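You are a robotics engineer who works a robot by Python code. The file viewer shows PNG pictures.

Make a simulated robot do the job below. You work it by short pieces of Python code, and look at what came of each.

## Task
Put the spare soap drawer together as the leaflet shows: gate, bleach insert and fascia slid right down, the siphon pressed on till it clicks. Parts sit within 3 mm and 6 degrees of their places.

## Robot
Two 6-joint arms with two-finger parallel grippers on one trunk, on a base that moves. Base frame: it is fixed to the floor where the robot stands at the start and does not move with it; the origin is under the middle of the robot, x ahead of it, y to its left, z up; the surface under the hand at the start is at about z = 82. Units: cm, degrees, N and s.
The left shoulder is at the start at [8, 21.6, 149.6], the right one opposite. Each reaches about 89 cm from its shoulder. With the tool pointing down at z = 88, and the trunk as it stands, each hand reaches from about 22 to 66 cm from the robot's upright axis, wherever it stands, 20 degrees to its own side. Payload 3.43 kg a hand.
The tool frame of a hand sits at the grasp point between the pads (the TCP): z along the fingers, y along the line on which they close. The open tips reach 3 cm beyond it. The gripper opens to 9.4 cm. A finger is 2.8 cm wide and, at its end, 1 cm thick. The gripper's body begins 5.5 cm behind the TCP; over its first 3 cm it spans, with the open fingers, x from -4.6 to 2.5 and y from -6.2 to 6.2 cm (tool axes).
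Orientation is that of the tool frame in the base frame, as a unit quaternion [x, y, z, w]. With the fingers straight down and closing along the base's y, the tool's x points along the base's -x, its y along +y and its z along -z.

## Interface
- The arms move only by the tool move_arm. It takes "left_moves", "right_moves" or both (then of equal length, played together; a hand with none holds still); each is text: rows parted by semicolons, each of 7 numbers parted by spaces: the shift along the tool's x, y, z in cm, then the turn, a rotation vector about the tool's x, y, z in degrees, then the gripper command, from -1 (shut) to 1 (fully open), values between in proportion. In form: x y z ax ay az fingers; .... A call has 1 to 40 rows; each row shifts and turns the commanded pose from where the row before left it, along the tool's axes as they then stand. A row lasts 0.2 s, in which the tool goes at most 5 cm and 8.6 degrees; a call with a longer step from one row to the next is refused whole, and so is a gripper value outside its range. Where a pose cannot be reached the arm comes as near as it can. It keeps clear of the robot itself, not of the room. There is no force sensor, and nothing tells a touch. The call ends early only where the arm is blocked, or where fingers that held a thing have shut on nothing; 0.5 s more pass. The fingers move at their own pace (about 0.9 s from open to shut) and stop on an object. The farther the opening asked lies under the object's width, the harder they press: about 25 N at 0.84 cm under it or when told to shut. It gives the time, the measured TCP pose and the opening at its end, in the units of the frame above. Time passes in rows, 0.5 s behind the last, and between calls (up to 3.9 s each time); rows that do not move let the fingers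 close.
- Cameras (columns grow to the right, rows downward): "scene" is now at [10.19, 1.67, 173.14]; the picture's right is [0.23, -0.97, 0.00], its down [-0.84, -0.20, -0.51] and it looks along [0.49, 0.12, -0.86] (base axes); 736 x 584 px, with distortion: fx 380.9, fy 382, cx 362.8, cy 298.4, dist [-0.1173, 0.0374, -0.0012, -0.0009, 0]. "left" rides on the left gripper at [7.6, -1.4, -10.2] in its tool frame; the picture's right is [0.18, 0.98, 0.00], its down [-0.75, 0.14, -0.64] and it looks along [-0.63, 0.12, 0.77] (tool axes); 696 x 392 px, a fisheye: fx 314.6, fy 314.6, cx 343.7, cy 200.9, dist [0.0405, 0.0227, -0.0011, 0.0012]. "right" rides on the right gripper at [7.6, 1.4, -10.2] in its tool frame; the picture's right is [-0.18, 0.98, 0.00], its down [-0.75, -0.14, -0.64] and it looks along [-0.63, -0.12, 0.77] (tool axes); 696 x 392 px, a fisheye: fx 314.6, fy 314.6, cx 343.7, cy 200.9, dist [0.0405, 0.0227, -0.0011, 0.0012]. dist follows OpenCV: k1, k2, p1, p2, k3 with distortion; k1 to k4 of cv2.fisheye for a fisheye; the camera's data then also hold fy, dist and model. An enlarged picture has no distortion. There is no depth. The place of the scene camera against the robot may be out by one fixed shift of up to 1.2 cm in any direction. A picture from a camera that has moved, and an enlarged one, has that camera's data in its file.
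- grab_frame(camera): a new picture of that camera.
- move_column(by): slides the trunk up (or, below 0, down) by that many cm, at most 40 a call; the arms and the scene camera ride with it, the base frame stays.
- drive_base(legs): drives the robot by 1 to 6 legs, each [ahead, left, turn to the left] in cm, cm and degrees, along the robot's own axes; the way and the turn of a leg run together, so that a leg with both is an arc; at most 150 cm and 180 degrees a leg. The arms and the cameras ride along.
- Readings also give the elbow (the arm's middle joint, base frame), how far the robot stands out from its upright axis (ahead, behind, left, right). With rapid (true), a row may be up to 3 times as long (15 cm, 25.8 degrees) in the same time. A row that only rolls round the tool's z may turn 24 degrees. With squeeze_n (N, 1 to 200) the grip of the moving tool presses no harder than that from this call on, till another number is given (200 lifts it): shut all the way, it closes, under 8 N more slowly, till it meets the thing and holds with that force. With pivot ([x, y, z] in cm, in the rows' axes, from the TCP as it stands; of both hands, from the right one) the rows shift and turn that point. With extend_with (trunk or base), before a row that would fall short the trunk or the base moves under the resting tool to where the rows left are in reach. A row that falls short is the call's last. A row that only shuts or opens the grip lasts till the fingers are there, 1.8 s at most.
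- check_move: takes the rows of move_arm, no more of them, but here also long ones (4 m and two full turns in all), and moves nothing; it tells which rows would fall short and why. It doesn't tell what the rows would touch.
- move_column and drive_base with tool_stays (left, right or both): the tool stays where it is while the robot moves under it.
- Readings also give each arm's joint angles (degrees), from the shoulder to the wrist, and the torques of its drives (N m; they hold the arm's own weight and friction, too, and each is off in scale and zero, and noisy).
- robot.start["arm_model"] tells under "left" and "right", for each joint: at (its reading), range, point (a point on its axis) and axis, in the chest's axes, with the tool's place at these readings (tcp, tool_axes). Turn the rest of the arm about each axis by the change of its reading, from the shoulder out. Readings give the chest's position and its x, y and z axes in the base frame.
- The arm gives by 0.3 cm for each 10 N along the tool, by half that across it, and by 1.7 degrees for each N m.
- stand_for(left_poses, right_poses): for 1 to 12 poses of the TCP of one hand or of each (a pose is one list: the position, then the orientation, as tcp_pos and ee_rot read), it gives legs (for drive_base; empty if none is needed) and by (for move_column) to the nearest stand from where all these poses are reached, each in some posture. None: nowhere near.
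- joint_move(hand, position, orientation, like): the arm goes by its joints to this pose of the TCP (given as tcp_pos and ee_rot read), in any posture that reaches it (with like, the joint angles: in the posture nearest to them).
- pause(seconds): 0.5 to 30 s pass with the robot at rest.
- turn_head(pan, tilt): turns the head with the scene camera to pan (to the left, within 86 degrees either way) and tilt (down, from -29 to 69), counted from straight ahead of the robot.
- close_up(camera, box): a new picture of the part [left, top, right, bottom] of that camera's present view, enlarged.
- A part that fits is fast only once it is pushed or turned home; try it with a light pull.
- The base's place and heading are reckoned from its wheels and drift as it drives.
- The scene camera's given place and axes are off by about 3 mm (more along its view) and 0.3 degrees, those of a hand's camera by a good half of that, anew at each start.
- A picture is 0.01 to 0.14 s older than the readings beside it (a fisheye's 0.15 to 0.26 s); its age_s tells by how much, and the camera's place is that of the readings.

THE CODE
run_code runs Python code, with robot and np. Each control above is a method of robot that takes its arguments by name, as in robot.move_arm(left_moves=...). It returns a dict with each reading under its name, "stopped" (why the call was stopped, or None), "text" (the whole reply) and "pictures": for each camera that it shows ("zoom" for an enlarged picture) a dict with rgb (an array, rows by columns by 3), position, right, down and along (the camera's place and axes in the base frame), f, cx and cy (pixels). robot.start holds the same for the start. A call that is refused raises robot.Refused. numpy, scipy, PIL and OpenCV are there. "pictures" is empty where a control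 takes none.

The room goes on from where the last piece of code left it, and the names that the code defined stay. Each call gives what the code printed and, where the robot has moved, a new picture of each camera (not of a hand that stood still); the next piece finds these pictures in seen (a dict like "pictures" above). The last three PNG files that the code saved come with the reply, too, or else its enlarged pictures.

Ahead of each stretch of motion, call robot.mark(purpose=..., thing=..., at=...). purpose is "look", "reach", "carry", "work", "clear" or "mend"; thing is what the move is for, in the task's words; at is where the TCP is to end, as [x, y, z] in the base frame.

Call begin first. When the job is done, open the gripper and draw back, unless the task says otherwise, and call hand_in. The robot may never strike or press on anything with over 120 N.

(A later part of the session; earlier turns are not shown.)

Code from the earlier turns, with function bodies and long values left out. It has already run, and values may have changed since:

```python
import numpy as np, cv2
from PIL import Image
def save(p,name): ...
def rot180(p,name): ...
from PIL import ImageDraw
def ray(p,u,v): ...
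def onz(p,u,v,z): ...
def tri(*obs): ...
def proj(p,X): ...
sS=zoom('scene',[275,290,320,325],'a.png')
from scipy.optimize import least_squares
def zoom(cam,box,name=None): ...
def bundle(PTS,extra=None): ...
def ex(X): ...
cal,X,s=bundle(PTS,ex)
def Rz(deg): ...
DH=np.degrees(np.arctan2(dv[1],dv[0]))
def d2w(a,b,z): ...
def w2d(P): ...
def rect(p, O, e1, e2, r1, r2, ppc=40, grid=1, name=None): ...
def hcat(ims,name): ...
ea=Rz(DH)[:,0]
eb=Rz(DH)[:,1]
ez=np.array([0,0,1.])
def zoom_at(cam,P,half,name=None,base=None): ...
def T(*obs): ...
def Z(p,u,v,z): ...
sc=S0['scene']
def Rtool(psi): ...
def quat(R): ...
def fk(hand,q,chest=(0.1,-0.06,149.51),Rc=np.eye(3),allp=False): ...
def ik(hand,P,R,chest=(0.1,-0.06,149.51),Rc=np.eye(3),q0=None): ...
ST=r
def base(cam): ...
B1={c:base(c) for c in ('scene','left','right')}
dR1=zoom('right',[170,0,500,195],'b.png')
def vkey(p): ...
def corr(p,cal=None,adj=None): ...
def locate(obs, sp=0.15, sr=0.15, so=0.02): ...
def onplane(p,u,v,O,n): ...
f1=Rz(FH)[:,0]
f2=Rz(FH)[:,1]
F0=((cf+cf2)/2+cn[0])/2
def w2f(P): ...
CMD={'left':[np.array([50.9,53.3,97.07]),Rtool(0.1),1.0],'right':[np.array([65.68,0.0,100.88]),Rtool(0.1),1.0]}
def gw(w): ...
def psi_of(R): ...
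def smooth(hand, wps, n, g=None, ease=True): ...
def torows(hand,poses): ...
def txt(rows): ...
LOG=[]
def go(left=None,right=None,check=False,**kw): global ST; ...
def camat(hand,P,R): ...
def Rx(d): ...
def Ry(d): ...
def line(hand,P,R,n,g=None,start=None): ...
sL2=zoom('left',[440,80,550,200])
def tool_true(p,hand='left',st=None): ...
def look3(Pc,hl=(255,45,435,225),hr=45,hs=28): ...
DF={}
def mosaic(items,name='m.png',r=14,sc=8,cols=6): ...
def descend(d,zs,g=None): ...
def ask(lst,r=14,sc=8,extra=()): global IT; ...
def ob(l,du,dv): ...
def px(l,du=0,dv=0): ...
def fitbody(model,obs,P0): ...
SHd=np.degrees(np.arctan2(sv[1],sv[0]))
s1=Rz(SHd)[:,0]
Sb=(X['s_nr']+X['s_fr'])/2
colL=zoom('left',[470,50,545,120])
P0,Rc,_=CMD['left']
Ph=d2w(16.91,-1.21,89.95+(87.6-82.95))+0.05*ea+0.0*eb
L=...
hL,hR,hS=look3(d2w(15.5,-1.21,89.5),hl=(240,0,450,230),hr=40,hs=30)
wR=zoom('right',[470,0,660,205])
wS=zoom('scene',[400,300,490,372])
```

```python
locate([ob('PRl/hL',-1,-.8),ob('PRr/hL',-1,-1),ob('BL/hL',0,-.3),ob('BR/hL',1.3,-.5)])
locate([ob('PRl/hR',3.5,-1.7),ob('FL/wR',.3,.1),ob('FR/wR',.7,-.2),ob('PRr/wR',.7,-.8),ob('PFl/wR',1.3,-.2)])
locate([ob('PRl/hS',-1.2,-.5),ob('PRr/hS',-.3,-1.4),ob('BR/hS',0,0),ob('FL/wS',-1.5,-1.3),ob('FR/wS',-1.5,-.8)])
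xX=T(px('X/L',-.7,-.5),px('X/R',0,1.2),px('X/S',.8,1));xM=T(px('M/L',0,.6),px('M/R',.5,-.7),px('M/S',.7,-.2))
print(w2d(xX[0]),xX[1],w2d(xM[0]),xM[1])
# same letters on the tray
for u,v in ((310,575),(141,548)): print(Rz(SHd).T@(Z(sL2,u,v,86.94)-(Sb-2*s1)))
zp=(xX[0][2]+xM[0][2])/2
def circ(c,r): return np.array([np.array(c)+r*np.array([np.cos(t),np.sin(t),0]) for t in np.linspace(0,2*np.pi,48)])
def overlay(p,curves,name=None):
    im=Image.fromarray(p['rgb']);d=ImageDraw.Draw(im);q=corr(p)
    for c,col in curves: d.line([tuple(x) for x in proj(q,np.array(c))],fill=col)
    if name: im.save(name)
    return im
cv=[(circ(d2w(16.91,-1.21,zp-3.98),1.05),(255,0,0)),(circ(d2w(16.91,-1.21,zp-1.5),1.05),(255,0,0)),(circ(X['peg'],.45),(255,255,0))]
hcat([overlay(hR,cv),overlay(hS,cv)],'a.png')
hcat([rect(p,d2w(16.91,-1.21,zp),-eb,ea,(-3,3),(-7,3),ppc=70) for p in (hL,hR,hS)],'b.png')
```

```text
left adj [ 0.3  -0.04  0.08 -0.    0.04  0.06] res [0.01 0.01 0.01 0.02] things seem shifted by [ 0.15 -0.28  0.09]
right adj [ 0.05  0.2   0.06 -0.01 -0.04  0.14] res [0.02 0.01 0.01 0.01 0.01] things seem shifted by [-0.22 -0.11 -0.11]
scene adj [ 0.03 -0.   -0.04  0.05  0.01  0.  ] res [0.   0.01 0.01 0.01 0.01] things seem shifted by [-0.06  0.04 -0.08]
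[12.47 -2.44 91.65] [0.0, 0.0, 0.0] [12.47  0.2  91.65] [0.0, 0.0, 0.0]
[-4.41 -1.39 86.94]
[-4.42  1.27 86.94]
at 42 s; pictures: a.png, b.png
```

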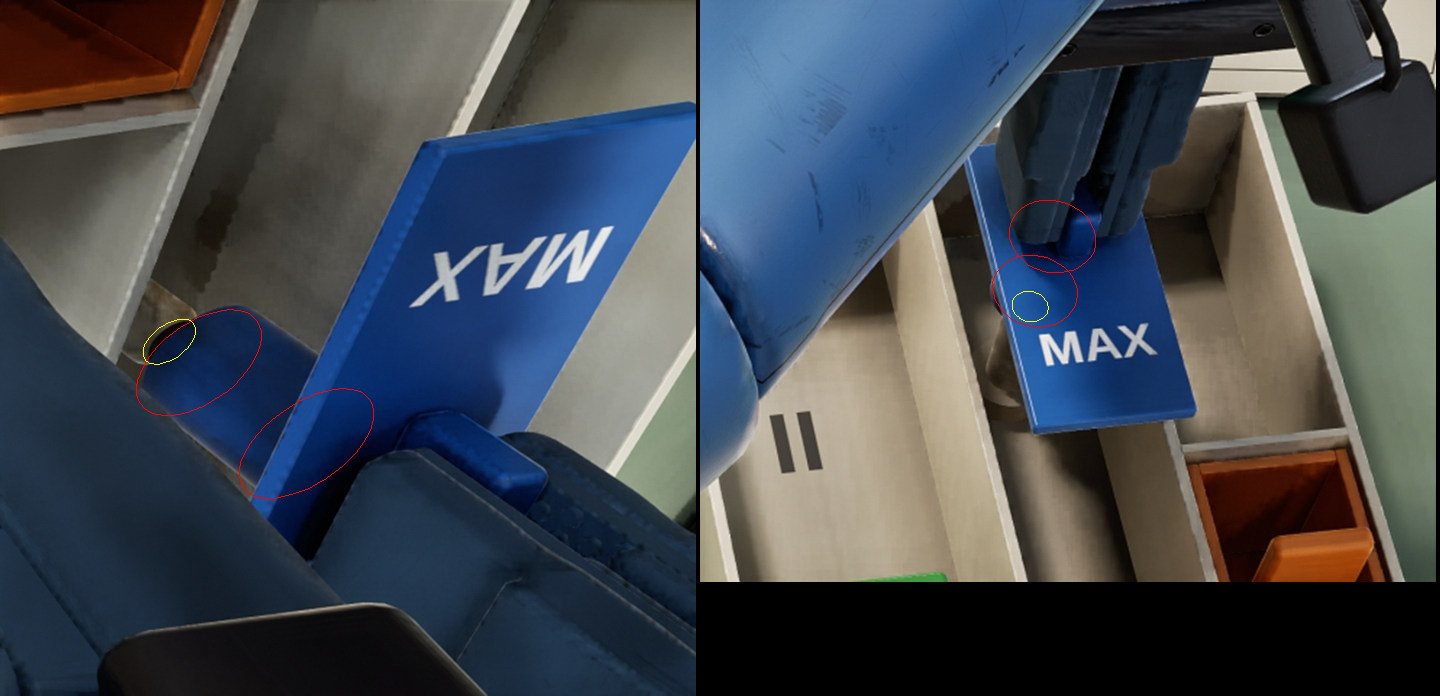

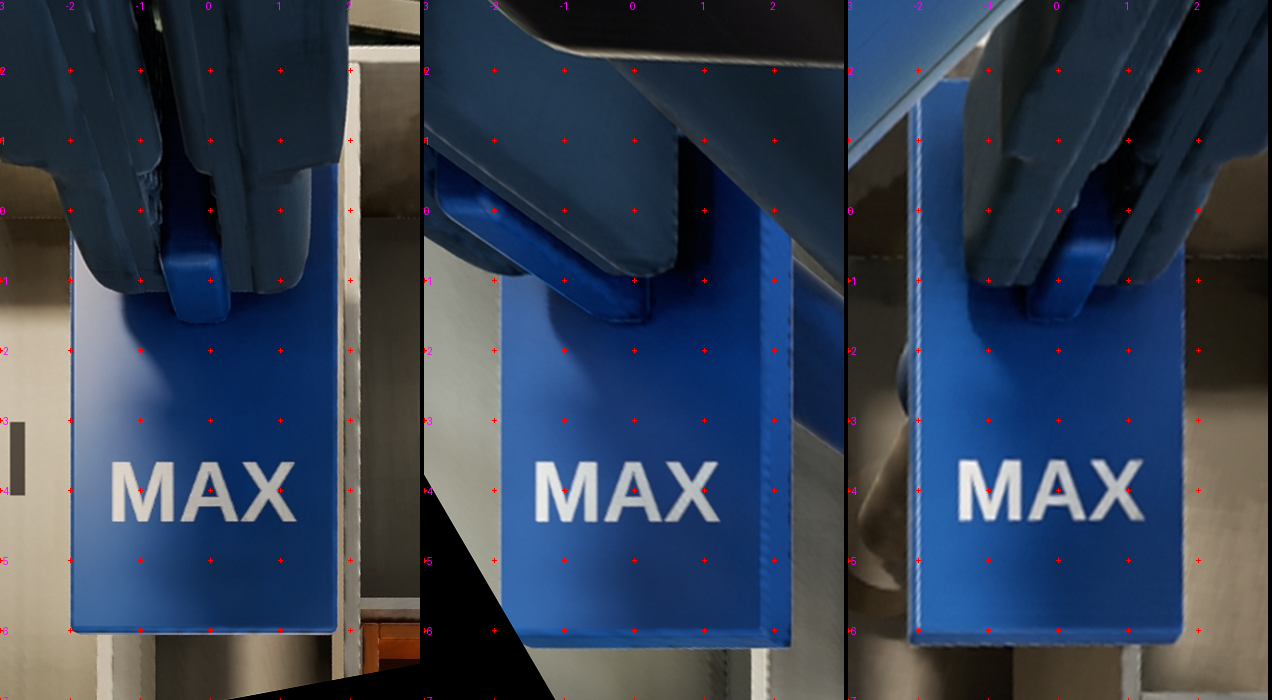

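```python
L=descend(0.07*ea-0.09*eb,[0.25,0.6,1.0,1.5,2.0])
robot.mark(purpose='work',thing='siphon',at=list(map(float,L[-1][0]-ez*2.1)))
go(L)
if LOG[-1][2][2]<0.3 and ST['stopped'] is None and ST['left_joint torques'][1]>18:
    go(descend(np.zeros(3),[0.5,1.0,1.5,1.9,2.2,2.45,2.7]))
hL,hR,hS=look3(d2w(15.5,-1.21,88),hl=(240,0,450,230),hr=40,hs=30)
```

```text
left cmd [68.82  1.49 92.6 ] 20.31 err [ 0.02 -0.11 -0.11] rot err [-0.13  0.09  0.09] grip 0.7 q [-26.3, 42.8, 0.0, 46.0, 0.2, -88.8, 46.6] tau [0.14, 21.82, -0.51, 6.7, 0.0, -0.12, 0.08]
stopped None chest [8.06, 5.98, 141.56] t 43.1
left cmd [68.82  1.49 89.9 ] 20.31 err [-0.08 -0.1   0.83] rot err [-0.13  0.09  0.09] grip 0.7 q [-26.3, 44.6, 0.0, 38.7, 0.2, -83.6, 46.6] tau [0.09, 14.45, -0.19, 2.56, 0.14, 0.85, 0.07]
stopped None chest [7.46, 6.02, 141.52] t 44.7
at 45 s; pictures: scene, left, a.png, b.png, c.png
```

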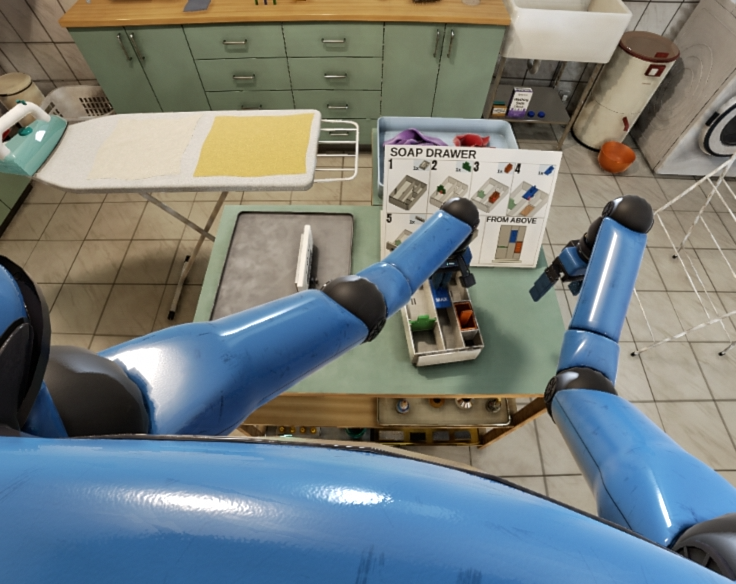

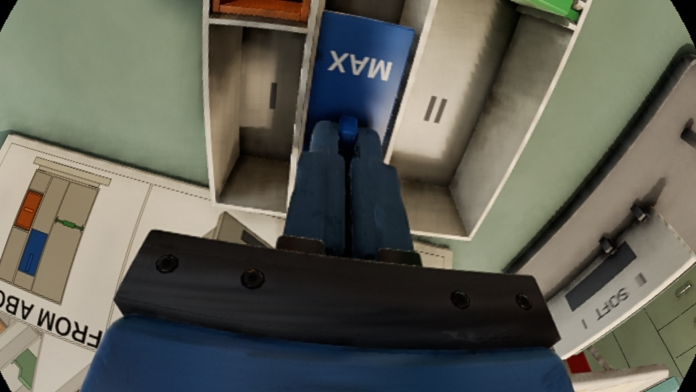

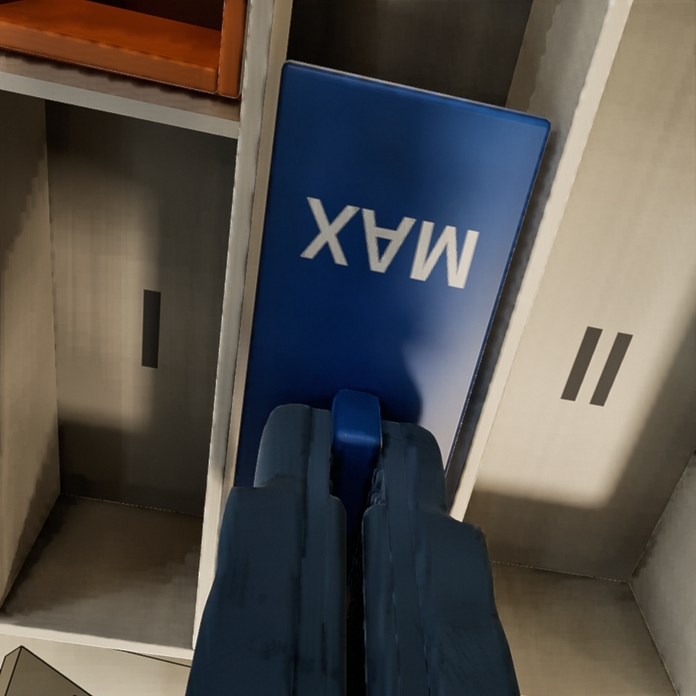

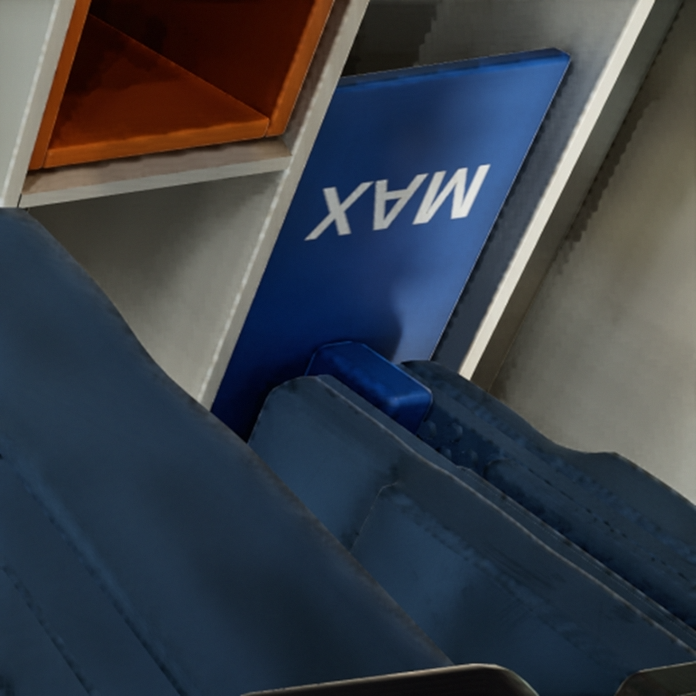

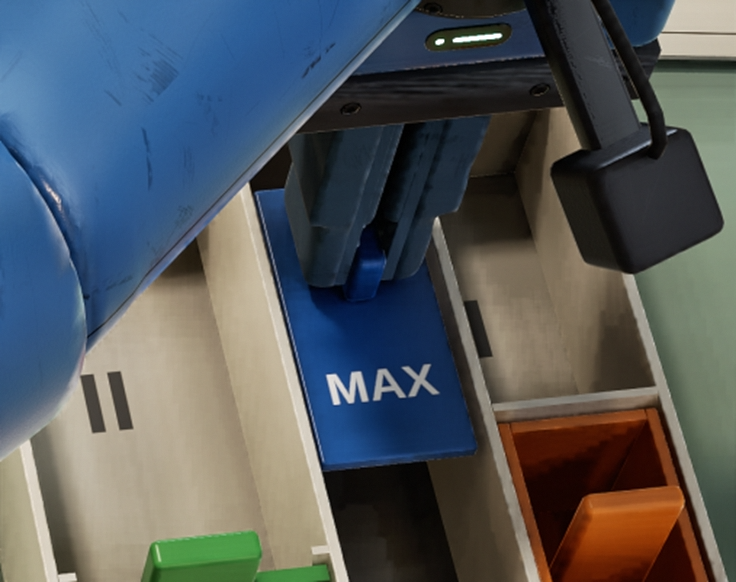

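```python
wL=zoom('left',[190,0,500,260]);wR=zoom('right',[470,0,660,205])
locate([(DF['PRl'],hL,238.5,139)]);locate([(DF['PRl'],hR,283.5,169),(DF['PRr'],hR,19.5,207)])
ask([('hL',hL,['PRl']),('wL',wL,['PRr','BL','BR']),('hR',hR,['PRl','PRr']),('wR',wR,['FL','FR'])],extra=[('X/R',hR,323,188),('M/R',hR,490,164)])
ims=[]
for p in (colL,dR1):
    cv=[(circ(d2w(16.91,-1.21,z),1.05),c) for z,c in ((82.95,(255,0,0)),(83.65,(0,255,0)))]+[(circ(X['peg'],.45),(255,255,0))]
    im=overlay(p,cv)
    if p is dR1: im=im.crop((360,325,460,425)).resize((700,700),Image.BICUBIC)
    ims.append(im)
hcat(ims,'a.png')
```

```text
left adj [ 0.1   0.05  0.04 -0.01  0.02  0.01] res [0.] things seem shifted by [-0.   -0.12  0.  ]
right adj [-0.24  0.18  0.07 -0.08 -0.09  0.02] res [0.02 0.02] things seem shifted by [-0.3   0.21 -0.02]
at 45 s; pictures: m.png, a.png
```

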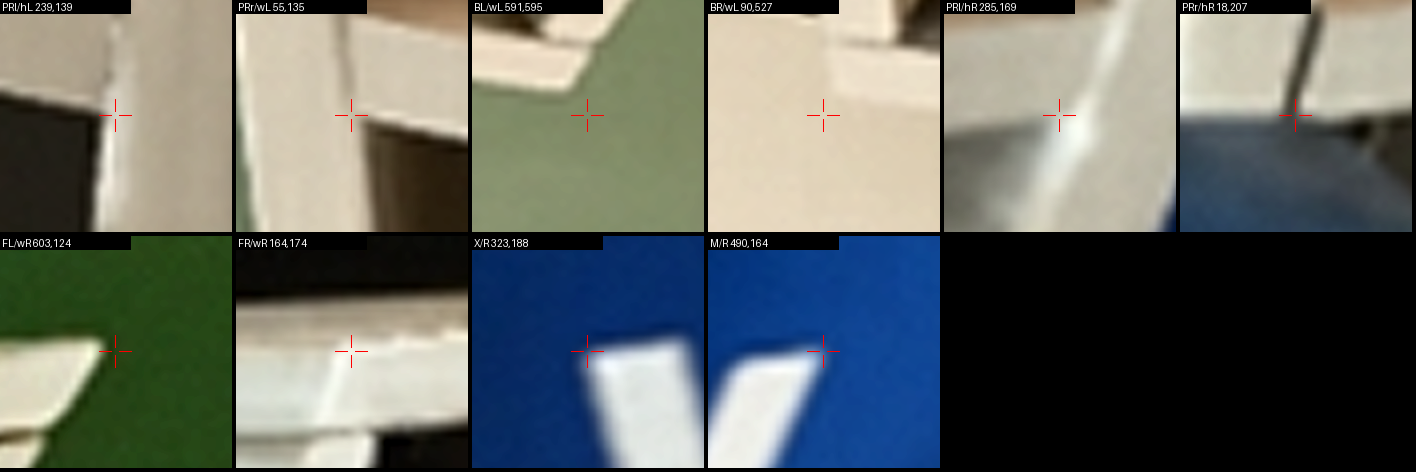

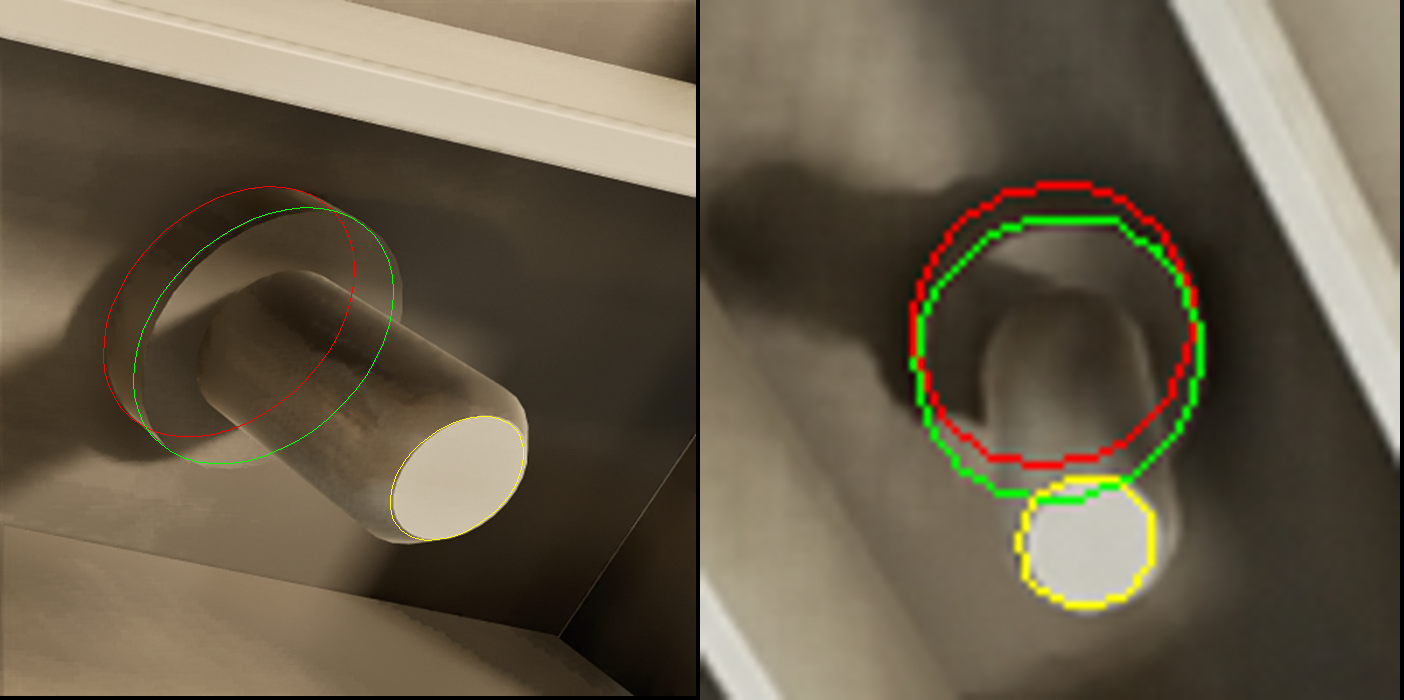

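```python
locate([ob('PRl/hL',-1.8,-.5),ob('PRr/wL',.6,0),ob('BL/wL',-2,-2.8),ob('BR/wL',1.2,-2.5)])
locate([ob('PRl/hR',.7,0),ob('FL/wR',-1,-1.7),ob('FR/wR',-.8,-1.3)])
xX=T((hL,306.3,196.5),px('X/R',-.5,-.3));xM=T((hL,479,231.6),px('M/R',.3,-.7))
print(w2d(xX[0]),xX[1],w2d(xM[0]),xM[1])
# collar height fit
pts=[(144,380),(160,310),(215,245),(312,212),(402,298),(228,468)]
f=lambda x:[np.linalg.norm(Z(colL,u,v,x[0])[:2]-X['peg'][:2])-x[1] for u,v in pts]
s=least_squares(f,[83.7,1.05]);print('collar',s.x,s.fun)
print('letters on tray',T((sL2,310,575),(sS,232,309)),T((sL2,141,548),(sS,252,186)))
```

```text
left adj [ 0.13  0.11 -0.08 -0.07 -0.02  0.04] res [0.   0.01 0.01 0.02] things seem shifted by [ 0.03 -0.14 -0.13]
right adj [-0.18  0.18  0.17  0.04 -0.1   0.14] res [0.02 0.01 0.01] things seem shifted by [-0.32  0.1   0.04]
[12.51 -2.54 87.84] [0.01, 0.01] [12.51  0.1  87.86] [0.01, 0.01]
collar [83.77  1.05] [-0.04  0.01  0.03  0.    0.01 -0.01]
letters on tray (array([50.53, 31.49, 87.06]), [0.02, 0.02]) (array([53.09, 32.01, 87.02]), [0.0, 0.0])
at 45 s; pictures: none, as the robot has not moved
```

```python
go(descend(np.zeros(3),[0.3,0.6]))
pL=zoom('left',[240,0,450,230]);pR=zoom_at('right',d2w(15.5,-1.21,88),40)
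L=descend(np.zeros(3),[-0.6,-1.2,-1.6,-1.9])
robot.mark(purpose='work',thing='siphon',at=list(map(float,L[-1][0])))
go(L)
uL=zoom('left',[240,0,450,230]);uR=zoom('right',[470,0,660,205])
hcat([Image.fromarray(p['rgb']) for p in (pL,uL)],'a.png');hcat([Image.fromarray(p['rgb']) for p in (wR,uR)],'b.png')
```

```text
left cmd [68.82  1.49 89.3 ] 20.31 err [-0.07 -0.11  1.42] rot err [-0.11 -0.02  0.31] grip 0.71 q [-26.3, 45.1, 0.0, 37.7, 0.2, -82.9, 46.6] tau [-1.54, 8.43, -0.12, 0.27, 0.31, 1.47, 0.18]
stopped None chest [7.44, 6.15, 141.6] t 45.4
left cmd [68.82  1.49 91.2 ] 20.31 err [-0.1  -0.07 -0.25] rot err [ 0.08 -0.45 -0.02] grip 0.7 q [-26.6, 42.9, 0.0, 43.0, -0.4, -85.4, 46.9] tau [-0.18, 25.54, -0.7, 7.53, 0.24, -0.34, 0.04]
stopped None chest [8.05, 6.12, 141.57] t 46.6
at 47 s; pictures: scene, a.png, b.png
```

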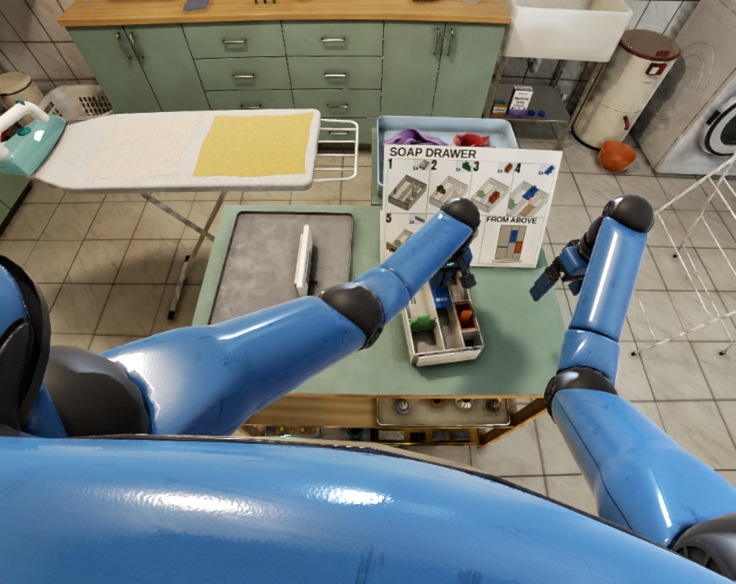

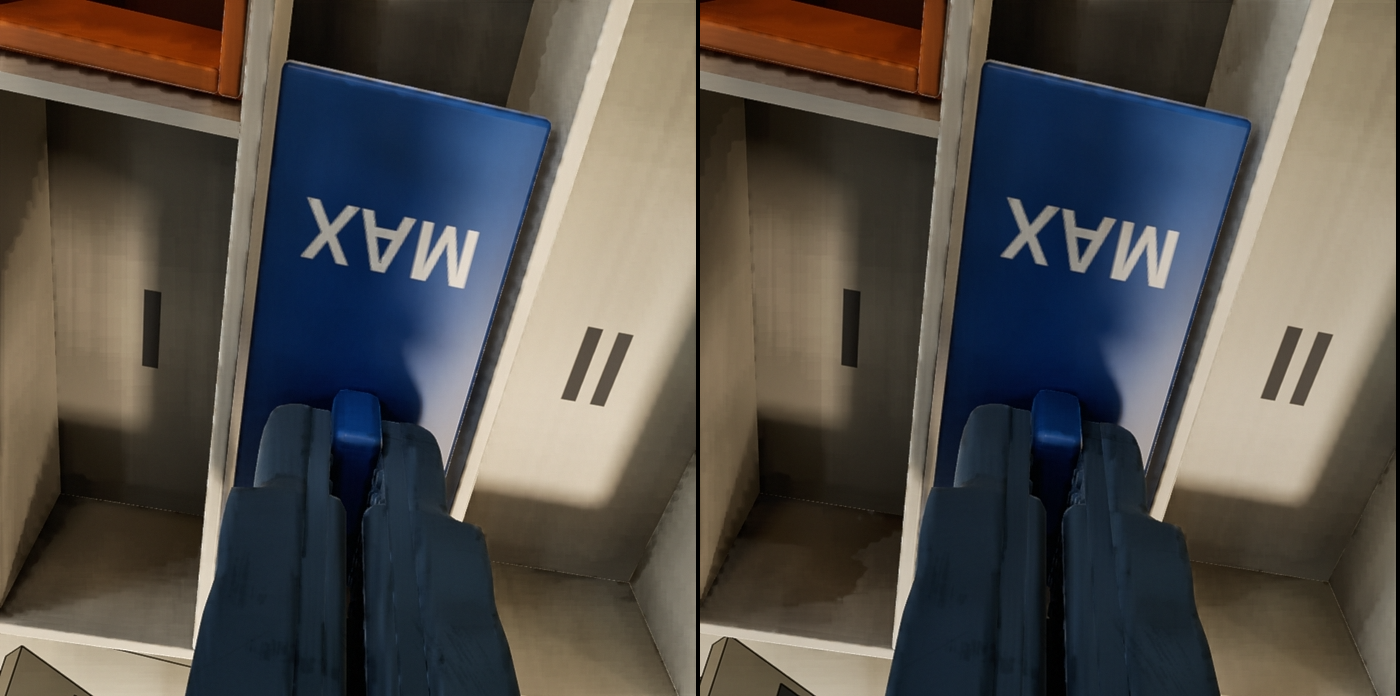

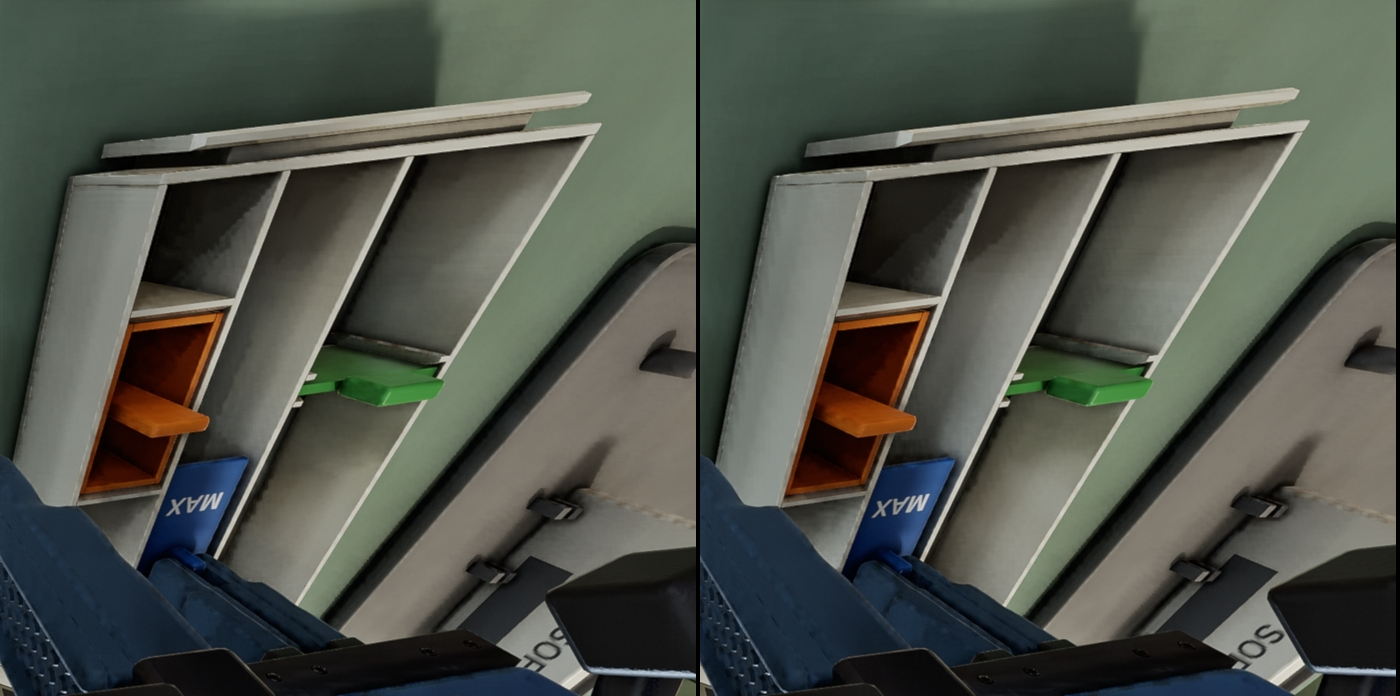

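```python
P0,Rc,_=CMD['left'];Pr=P0-ez*0.42
robot.mark(purpose='clear',thing='siphon',at=list(map(float,Pr+ez*3)))
go([(Pr,Rc,-1),(Pr,Rc,gw(1.6))])
FH2=12.45
Pf=F0-0.08*f1-1.63*f2+ez*91.65
L=smooth('left',[(Pr+ez*2.7,DH,2.2),(Pr+np.array([0,4.5,4.5]),DH-1,4.2),(Pf+np.array([0.1,-3.5,4.0]),FH2+.5,11),(Pf+ez*2.5,FH2,13.5),(Pf,FH2,16)],17)
L=[(p,r,gw(1.6) if i<3 else gw(3.6)) for i,(p,r,g) in enumerate(L)]
go(L,check=True)
robot.mark(purpose='reach',thing='fascia',at=list(map(float,Pf)))
go(L)
fL4=zoom('left',[220,0,470,260],'a.png')
dS6=zoom('scene',[385,265,485,370],'b.png');wR6=zoom('right',[470,0,660,205],'c.png')
```

```text
left cmd [68.82  1.49 90.78] 20.31 err [0.05 0.07 0.05] rot err [-0.02  0.11  0.09] grip 1.6 q [-26.4, 43.5, 0.0, 41.4, 0.0, -84.9, 46.7] tau [-0.04, 21.51, -0.21, 6.47, 0.01, 0.01, 0.13]
stopped None chest [8.0, 6.13, 141.58] t 47.4
left 17 max step 4.63 1.22
every row is in reach
left cmd [68.33 35.01 91.65] 12.45 err [-0.22 -0.15  0.  ] rot err [-0.14  0.22 -0.16] grip 3.59 q [7.8, 29.1, 0.0, 68.2, 0.0, -97.5, 4.4] tau [-0.2, 18.39, -0.3, 6.87, -0.01, 0.0, 0.07]
stopped None chest [8.03, 6.15, 141.58] t 51.1
at 51 s; pictures: scene, left, a.png, b.png, c.png
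```

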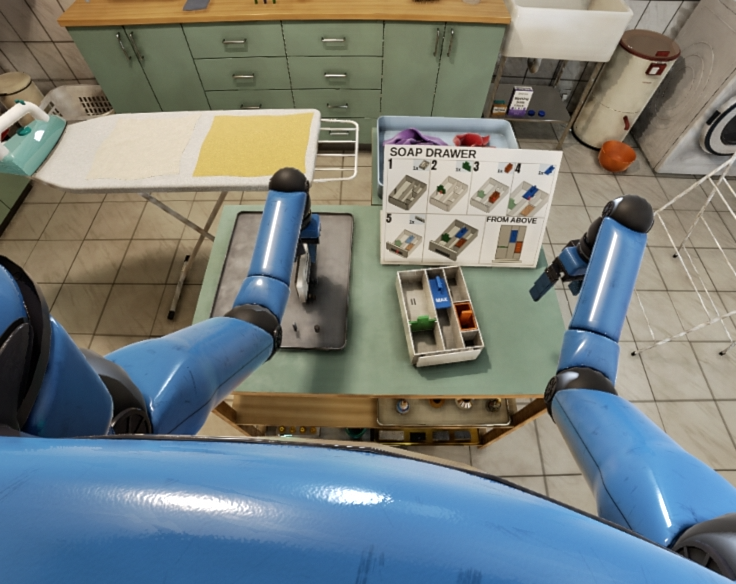

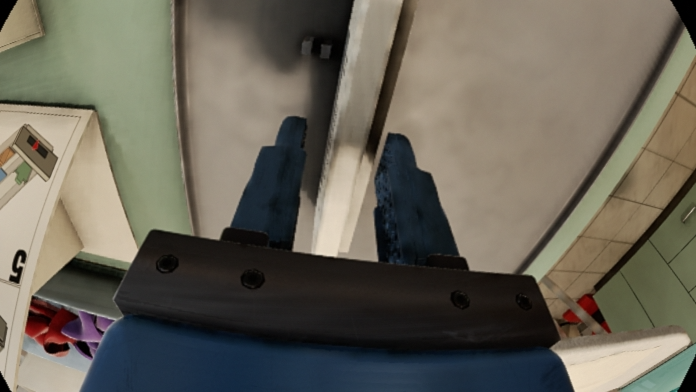

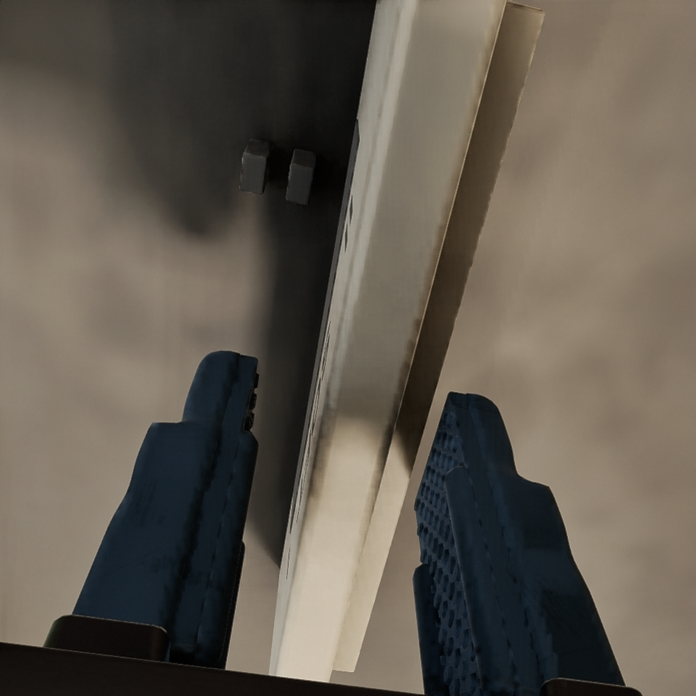

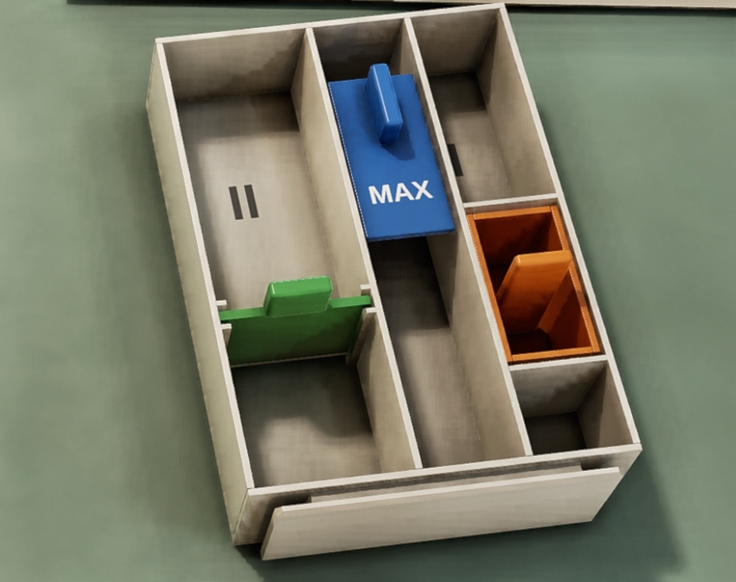

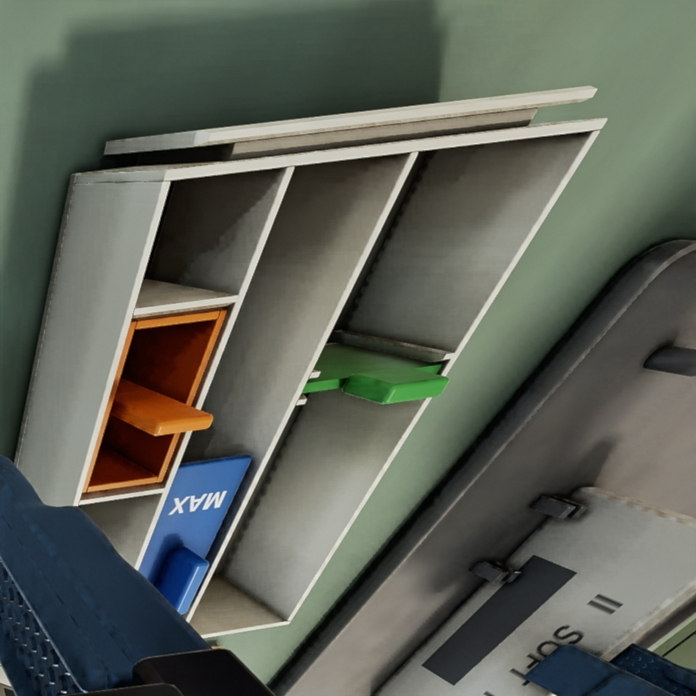

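```python
P,R=tool_true(fL4)
def tz(p,u,v,z): return R.T@(onplane(p,u,v,P+R[:,2]*z,R[:,2])-P)
print('pads',tz(fL4,257,357,2.5),tz(fL4,448,392,2.5))
print('cap corners',tz(fL4,544,10,2.85),tz(fL4,355,672,2.85))
print('rear top edge',tz(fL4,506,2,1.35),tz(fL4,331,680,1.35))
print('front top edge',tz(fL4,407,2,1.4),tz(fL4,276,674,1.4))
rect(fL4,P+R[:,2]*1.35,-R[:,1],-R[:,0],(-3,3),(-9,8),ppc=45,name='a.png')
```

```text
pads [ 1.41 -1.94  2.5 ] [1.36 1.75 2.5 ]
cap corners [7.29 1.54 2.85] [-7.36  1.64  2.85]
rear top edge [7.3  0.69 1.35] [-6.05  0.76  1.35]
front top edge [ 7.07 -0.54  1.4 ] [-6.13 -0.57  1.4 ]
at 51 s; pictures: a.png
```

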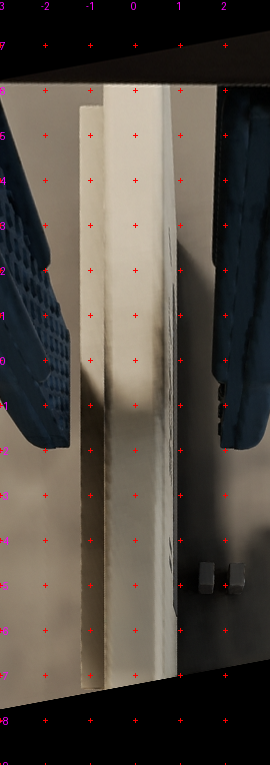

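```python
P0,Rc,g0=CMD['left'];P1=P0+0.13*Rc[:,1]-ez*0.2
go([(P1,Rc,g0),(P1,Rc,-1)])
fL5=zoom('left',[220,0,470,260],'a.png')
Ph=d2w(-1.65,0,P1[2]+5.9)+0.05*ea+0.03*eb
L=smooth('left',[(P1+ez*3.2,FH2,2.3),(np.array([67.6,31,98.6]),FH2-12,5.5),(np.array([65.6,20,99.5]),FH2-45,11),(np.array([61.2,6,99.5]),FH2-74,17),(np.array([54.8,-2.0,99.0]),DH-90,21.5),(Ph,DH-90,25)],26)
go(L,check=True)
tabs=[d2w(7.95,4.4,0),d2w(7.95,-5.6,0),d2w(16.9,-1.2,0)]
for p,r,g in L:
    pts=np.array([p+s*r[:,0] for s in np.linspace(-9.5,9.5,39)])
    print(w2d(p),round(psi_of(r)-DH),'bottom',round(p[2]-P1[2]+82.95,1),'tab dist',round(min(np.linalg.norm((pts-t)[:,:2],axis=1).min() for t in tabs),1),'far end',pts[0][:2],'j6',ik('left',p,r,(8,6.1,141.57))[0][5].round(1))
print('leaflet top left',T((sc,365.5,147),(B1['scene'],384,145)))
```

```text
left cmd [68.3  35.14 91.45] 12.45 err [-0.07 -0.15 -0.15] rot err [-0.14  0.22 -0.16] grip 1.39 q [8.0, 29.2, 0.0, 67.7, 0.0, -97.1, 4.2] tau [0.43, 19.49, -0.29, 6.48, -0.02, -0.1, 0.05]
stopped None chest [8.03, 6.14, 141.58] t 52.6
left 26 max step 2.63 6.68
every row is in reach
[28.22 30.44 92.04] -8 bottom 83.5 tab dist 29.4 far end [77.58 37.19] j6 -98.0
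[28.22 30.44 93.2 ] -8 bottom 84.7 tab dist 29.4 far end [77.58 37.19] j6 -100.1
[28.22 30.44 94.59] -8 bottom 86.1 tab dist 29.4 far end [77.58 37.19] j6 -102.4
[27.91 29.9  96.09] -10 bottom 87.6 tab dist 29.1 far end [77.54 36.3 ] j6 -105.1
[27.15 28.58 97.58] -14 bottom 89.1 tab dist 28.3 far end [77.39 34.08] j6 -108.0
[26.26 27.04 98.53] -19 bottom 90.0 tab dist 27.4 far end [77.14 31.48] j6 -110.0
[25.41 25.56 98.85] -24 bottom 90.3 tab dist 26.5 far end [76.84 28.95] j6 -110.9
[24.45 23.88 99.1 ] -30 bottom 90.6 tab dist 25.1 far end [76.4  26.05] j6 -111.7
[23.4  22.05 99.29] -37 bottom 90.8 tab dist 22.5 far end [75.8  22.91] j6 -112.3
[22.27 20.14 99.42] -43 bottom 90.9 tab dist 19.2 far end [75.03 19.68] j6 -112.8
[21.08 18.2  99.49] -50 bottom 91.0 tab dist 15.9 far end [74.13 16.52] j6 -113.1
[19.84 16.28 99.5 ] -55 bottom 91.0 tab dist 12.7 far end [73.13 13.48] j6 -113.3
[18.47 14.23 99.5 ] -61 bottom 91.0 tab dist 9.4 far end [71.96 10.34] j6 -113.4
[16.97 12.12 99.5 ] -67 bottom 91.0 tab dist 6.0 far end [70.64  7.16] j6 -113.4
[15.39 10.02 99.5 ] -72 bottom 91.0 tab dist 2.6 far end [69.21  4.06] j6 -113.4
[13.76  8.03 99.5 ] -77 bottom 91.0 tab dist 1.0 far end [67.74  1.17] j6 -113.3
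[12.09  6.21 99.5 ] -81 bottom 91.0 tab dist 3.5 far end [66.28 -1.43] j6 -113.3
[10.34  4.61 99.49] -83 bottom 91.0 tab dist 2.4 far end [64.79 -3.77] j6 -113.3
[ 8.25  3.05 99.42] -86 bottom 90.9 tab dist 0.2 far end [62.98 -6.13] j6 -113.4
[ 6.04  1.7  99.3 ] -88 bottom 90.8 tab dist 1.7 far end [61.05 -8.31] j6 -113.5
[ 3.99  0.7  99.14] -90 bottom 90.6 tab dist 3.9 far end [ 59.25 -10.04] j6 -113.6
[ 2.35  0.23 98.95] -90 bottom 90.5 tab dist 5.6 far end [ 57.82 -11.08] j6 -113.8
[ 0.95 -0.02 98.61] -90 bottom 90.1 tab dist 7.0 far end [ 56.6 -11.8] j6 -113.7
[-0.31 -0.15 98.09] -90 bottom 89.6 tab dist 8.3 far end [ 55.46 -12.36] j6 -113.3
[-1.2  -0.08 97.61] -90 bottom 89.1 tab dist 9.2 far end [ 54.6 -12.6] j6 -112.9
[-1.6   0.03 97.35] -90 bottom 88.9 tab dist 9.6 far end [ 54.19 -12.63] j6 -112.8
leaflet top left (array([ 90.67,  20.36, 108.08]), [0.12, 0.12])
at 53 s; pictures: scene, left, a.png
```

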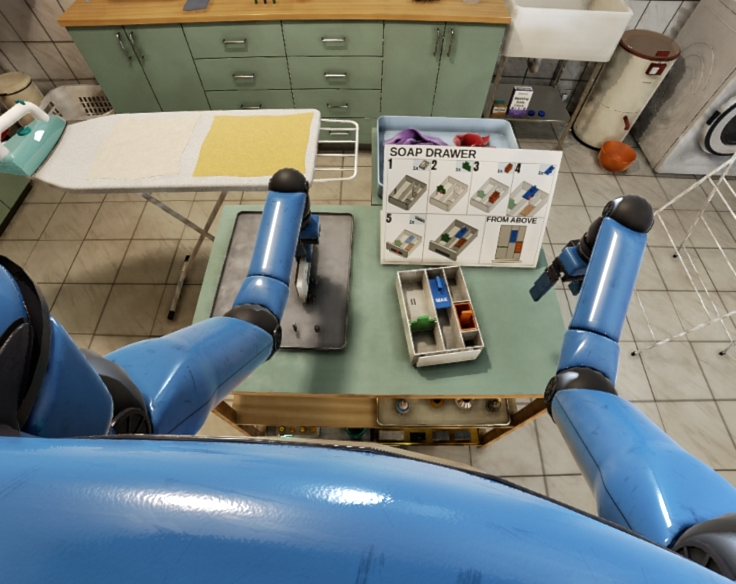

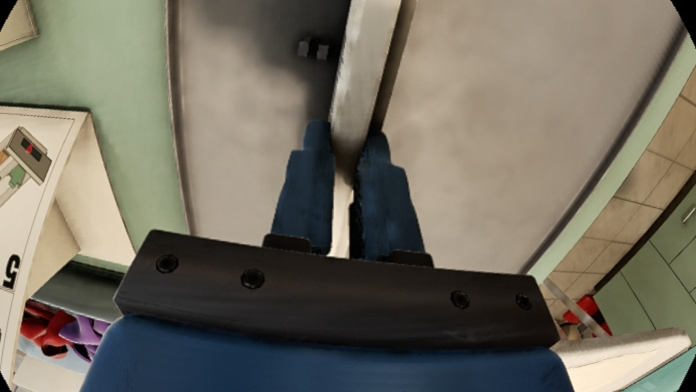

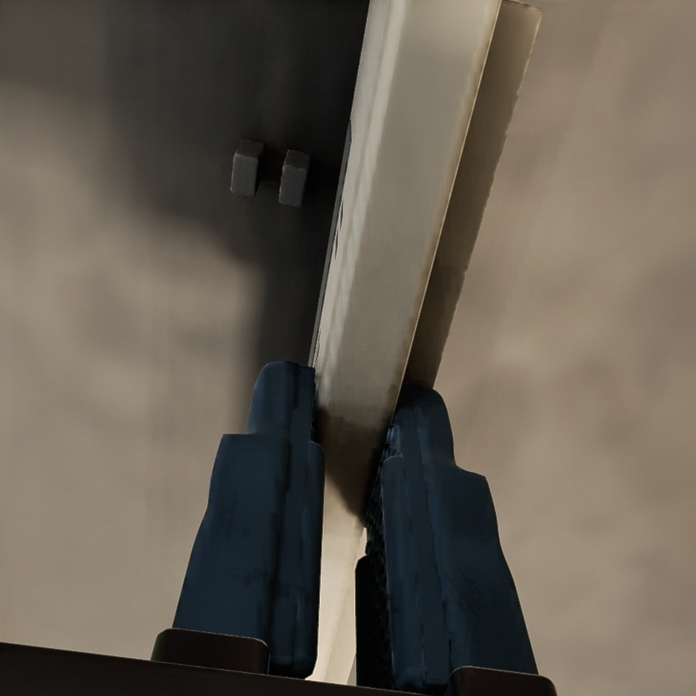

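```python
Ph=d2w(-1.65,0,P1[2]+6.0)+0.05*ea+0.03*eb
L=smooth('left',[(P1+ez*3.2,FH2,2.3),(np.array([67.7,31,99.0]),FH2-12,5.5),(np.array([66.0,20,100.2]),FH2-45,11),(np.array([61.6,5.8,100.2]),FH2-74,17),(np.array([55.0,-2.1,99.7]),DH-90,21.5),(Ph,DH-90,25)],25)
go(L,check=True)
print(min(ik('left',p,r,(8,6.1,141.57))[0][5] for p,r,g in L))
if 'every row' in robot.check_move(left_moves=txt(torows('left',L)))['text']:
    robot.mark(purpose='carry',thing='fascia',at=list(map(float,Ph-ez*6.2)))
    go(L)
    hL=zoom('left',[200,0,520,260],'a.png');hR=zoom('right',[470,0,696,60],'b.png');hS=zoom('scene',[400,310,505,385],'c.png')
```

```text
left 25 max step 2.78 6.95
every row is in reach
-114.67417749138265
left cmd [50.89 -3.72 97.45] -69.69 err [-0.13 -0.04  0.1 ] rot err [0.23 0.12 0.15] grip 1.39 q [-42.1, 20.7, 0.0, 92.4, 0.0, -113.2, -27.6] tau [0.08, 16.16, -0.14, 6.64, -0.01, 0.08, 0.03]
stopped None chest [8.02, 6.12, 141.58] t 58.1
at 58 s; pictures: scene, left, a.png, b.png, c.png
```

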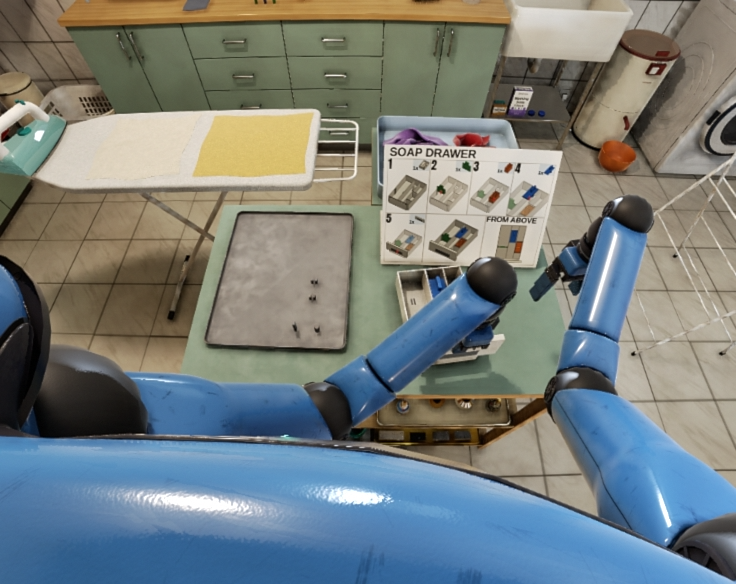

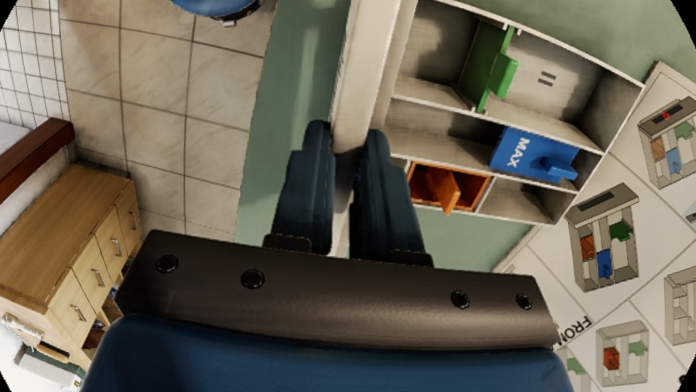

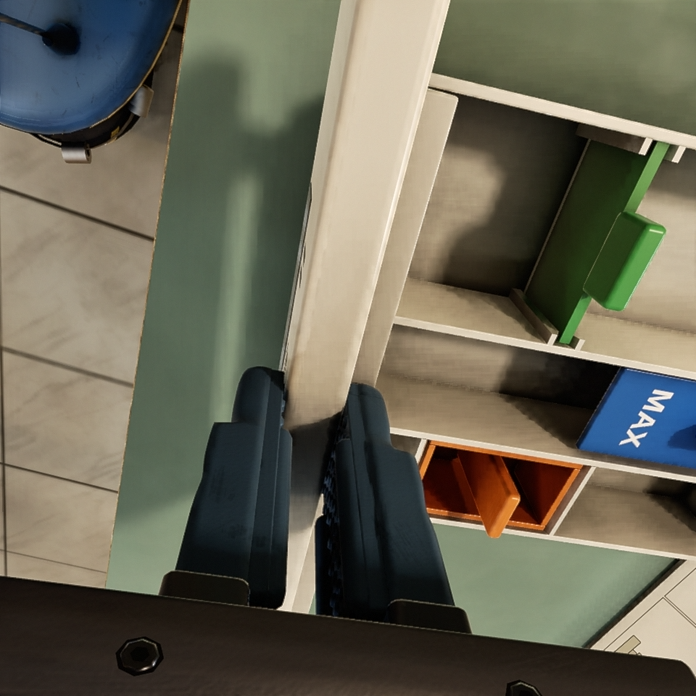

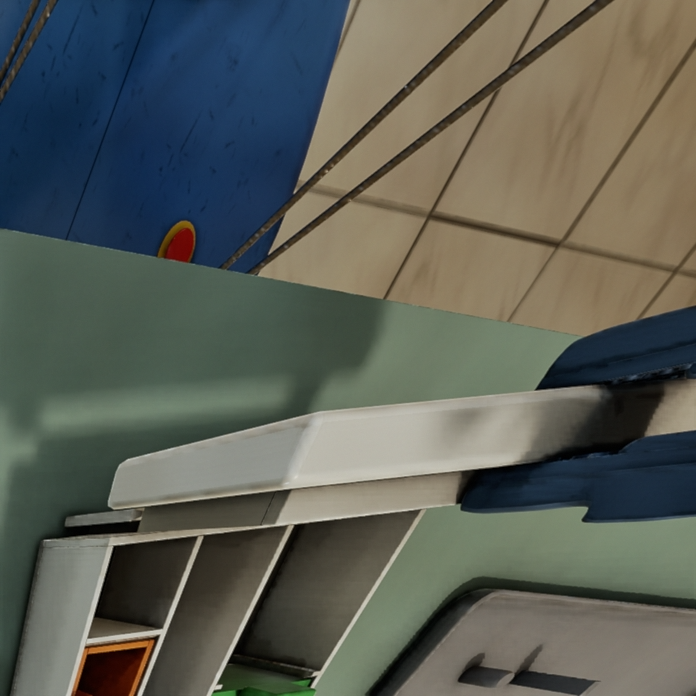

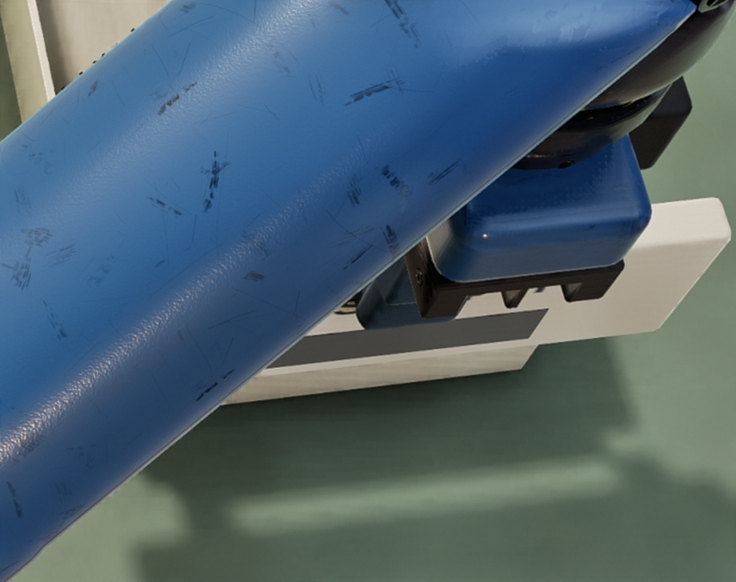

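```python
wR=zoom('right',[470,0,660,205]);eR=zoom('right',[480,0,590,12]);wS=zoom('scene',[385,265,485,370]);eS=zoom('scene',[465,328,510,365])
hcat([Image.fromarray(p['rgb']) for p in (eR,eS)],'a.png')
DF['FRb']=d2w(0,-7.935,82.66);DF['railBR']=d2w(-0.9,-6.965,82.97)
locate([(DF['PRl'],hL,596,467),(DF['PRr'],hL,552,534),(DF['LFfw'],hL,646,140),(DF['RFf'],hL,553,334)])
locate([(DF['FR'],hR,108,536),(DF['PFl'],hR,163,629)])
locate([(DF['BL'],wS,156,39),(DF['railBR'],hS,521,368)])
ask([('hL',hL,['PRl','PRr','LFfw','LRr','RFf','RRr','PFl']),('wR',wR,['FR','PFl','PRr','BL']),('eR',eR,['FR']),('wS',wS,['BL']),('eS',eS,['railBR'])],extra=[('capL/L',hL,458,96),('capR/R',hR,275,526),('lipR/R',hR,136,531)])
```

```text
left adj [ 0.04  0.02 -0.23 -0.01  0.07 -0.02] res [0.02 0.03 0.02 0.02] things seem shifted by [ 0.01 -0.15 -0.2 ]
right adj [ 0.32  0.06  0.3  -0.   -0.17  0.12] res [0.05 0.05] things seem shifted by [-0.19 -0.39  0.17]
scene adj [-0.03 -0.02 -0.21  0.07  0.02  0.16] res [0.01 0.01] things seem shifted by [ 0.03  0.   -0.22]
at 58 s; pictures: a.png, m.png
```

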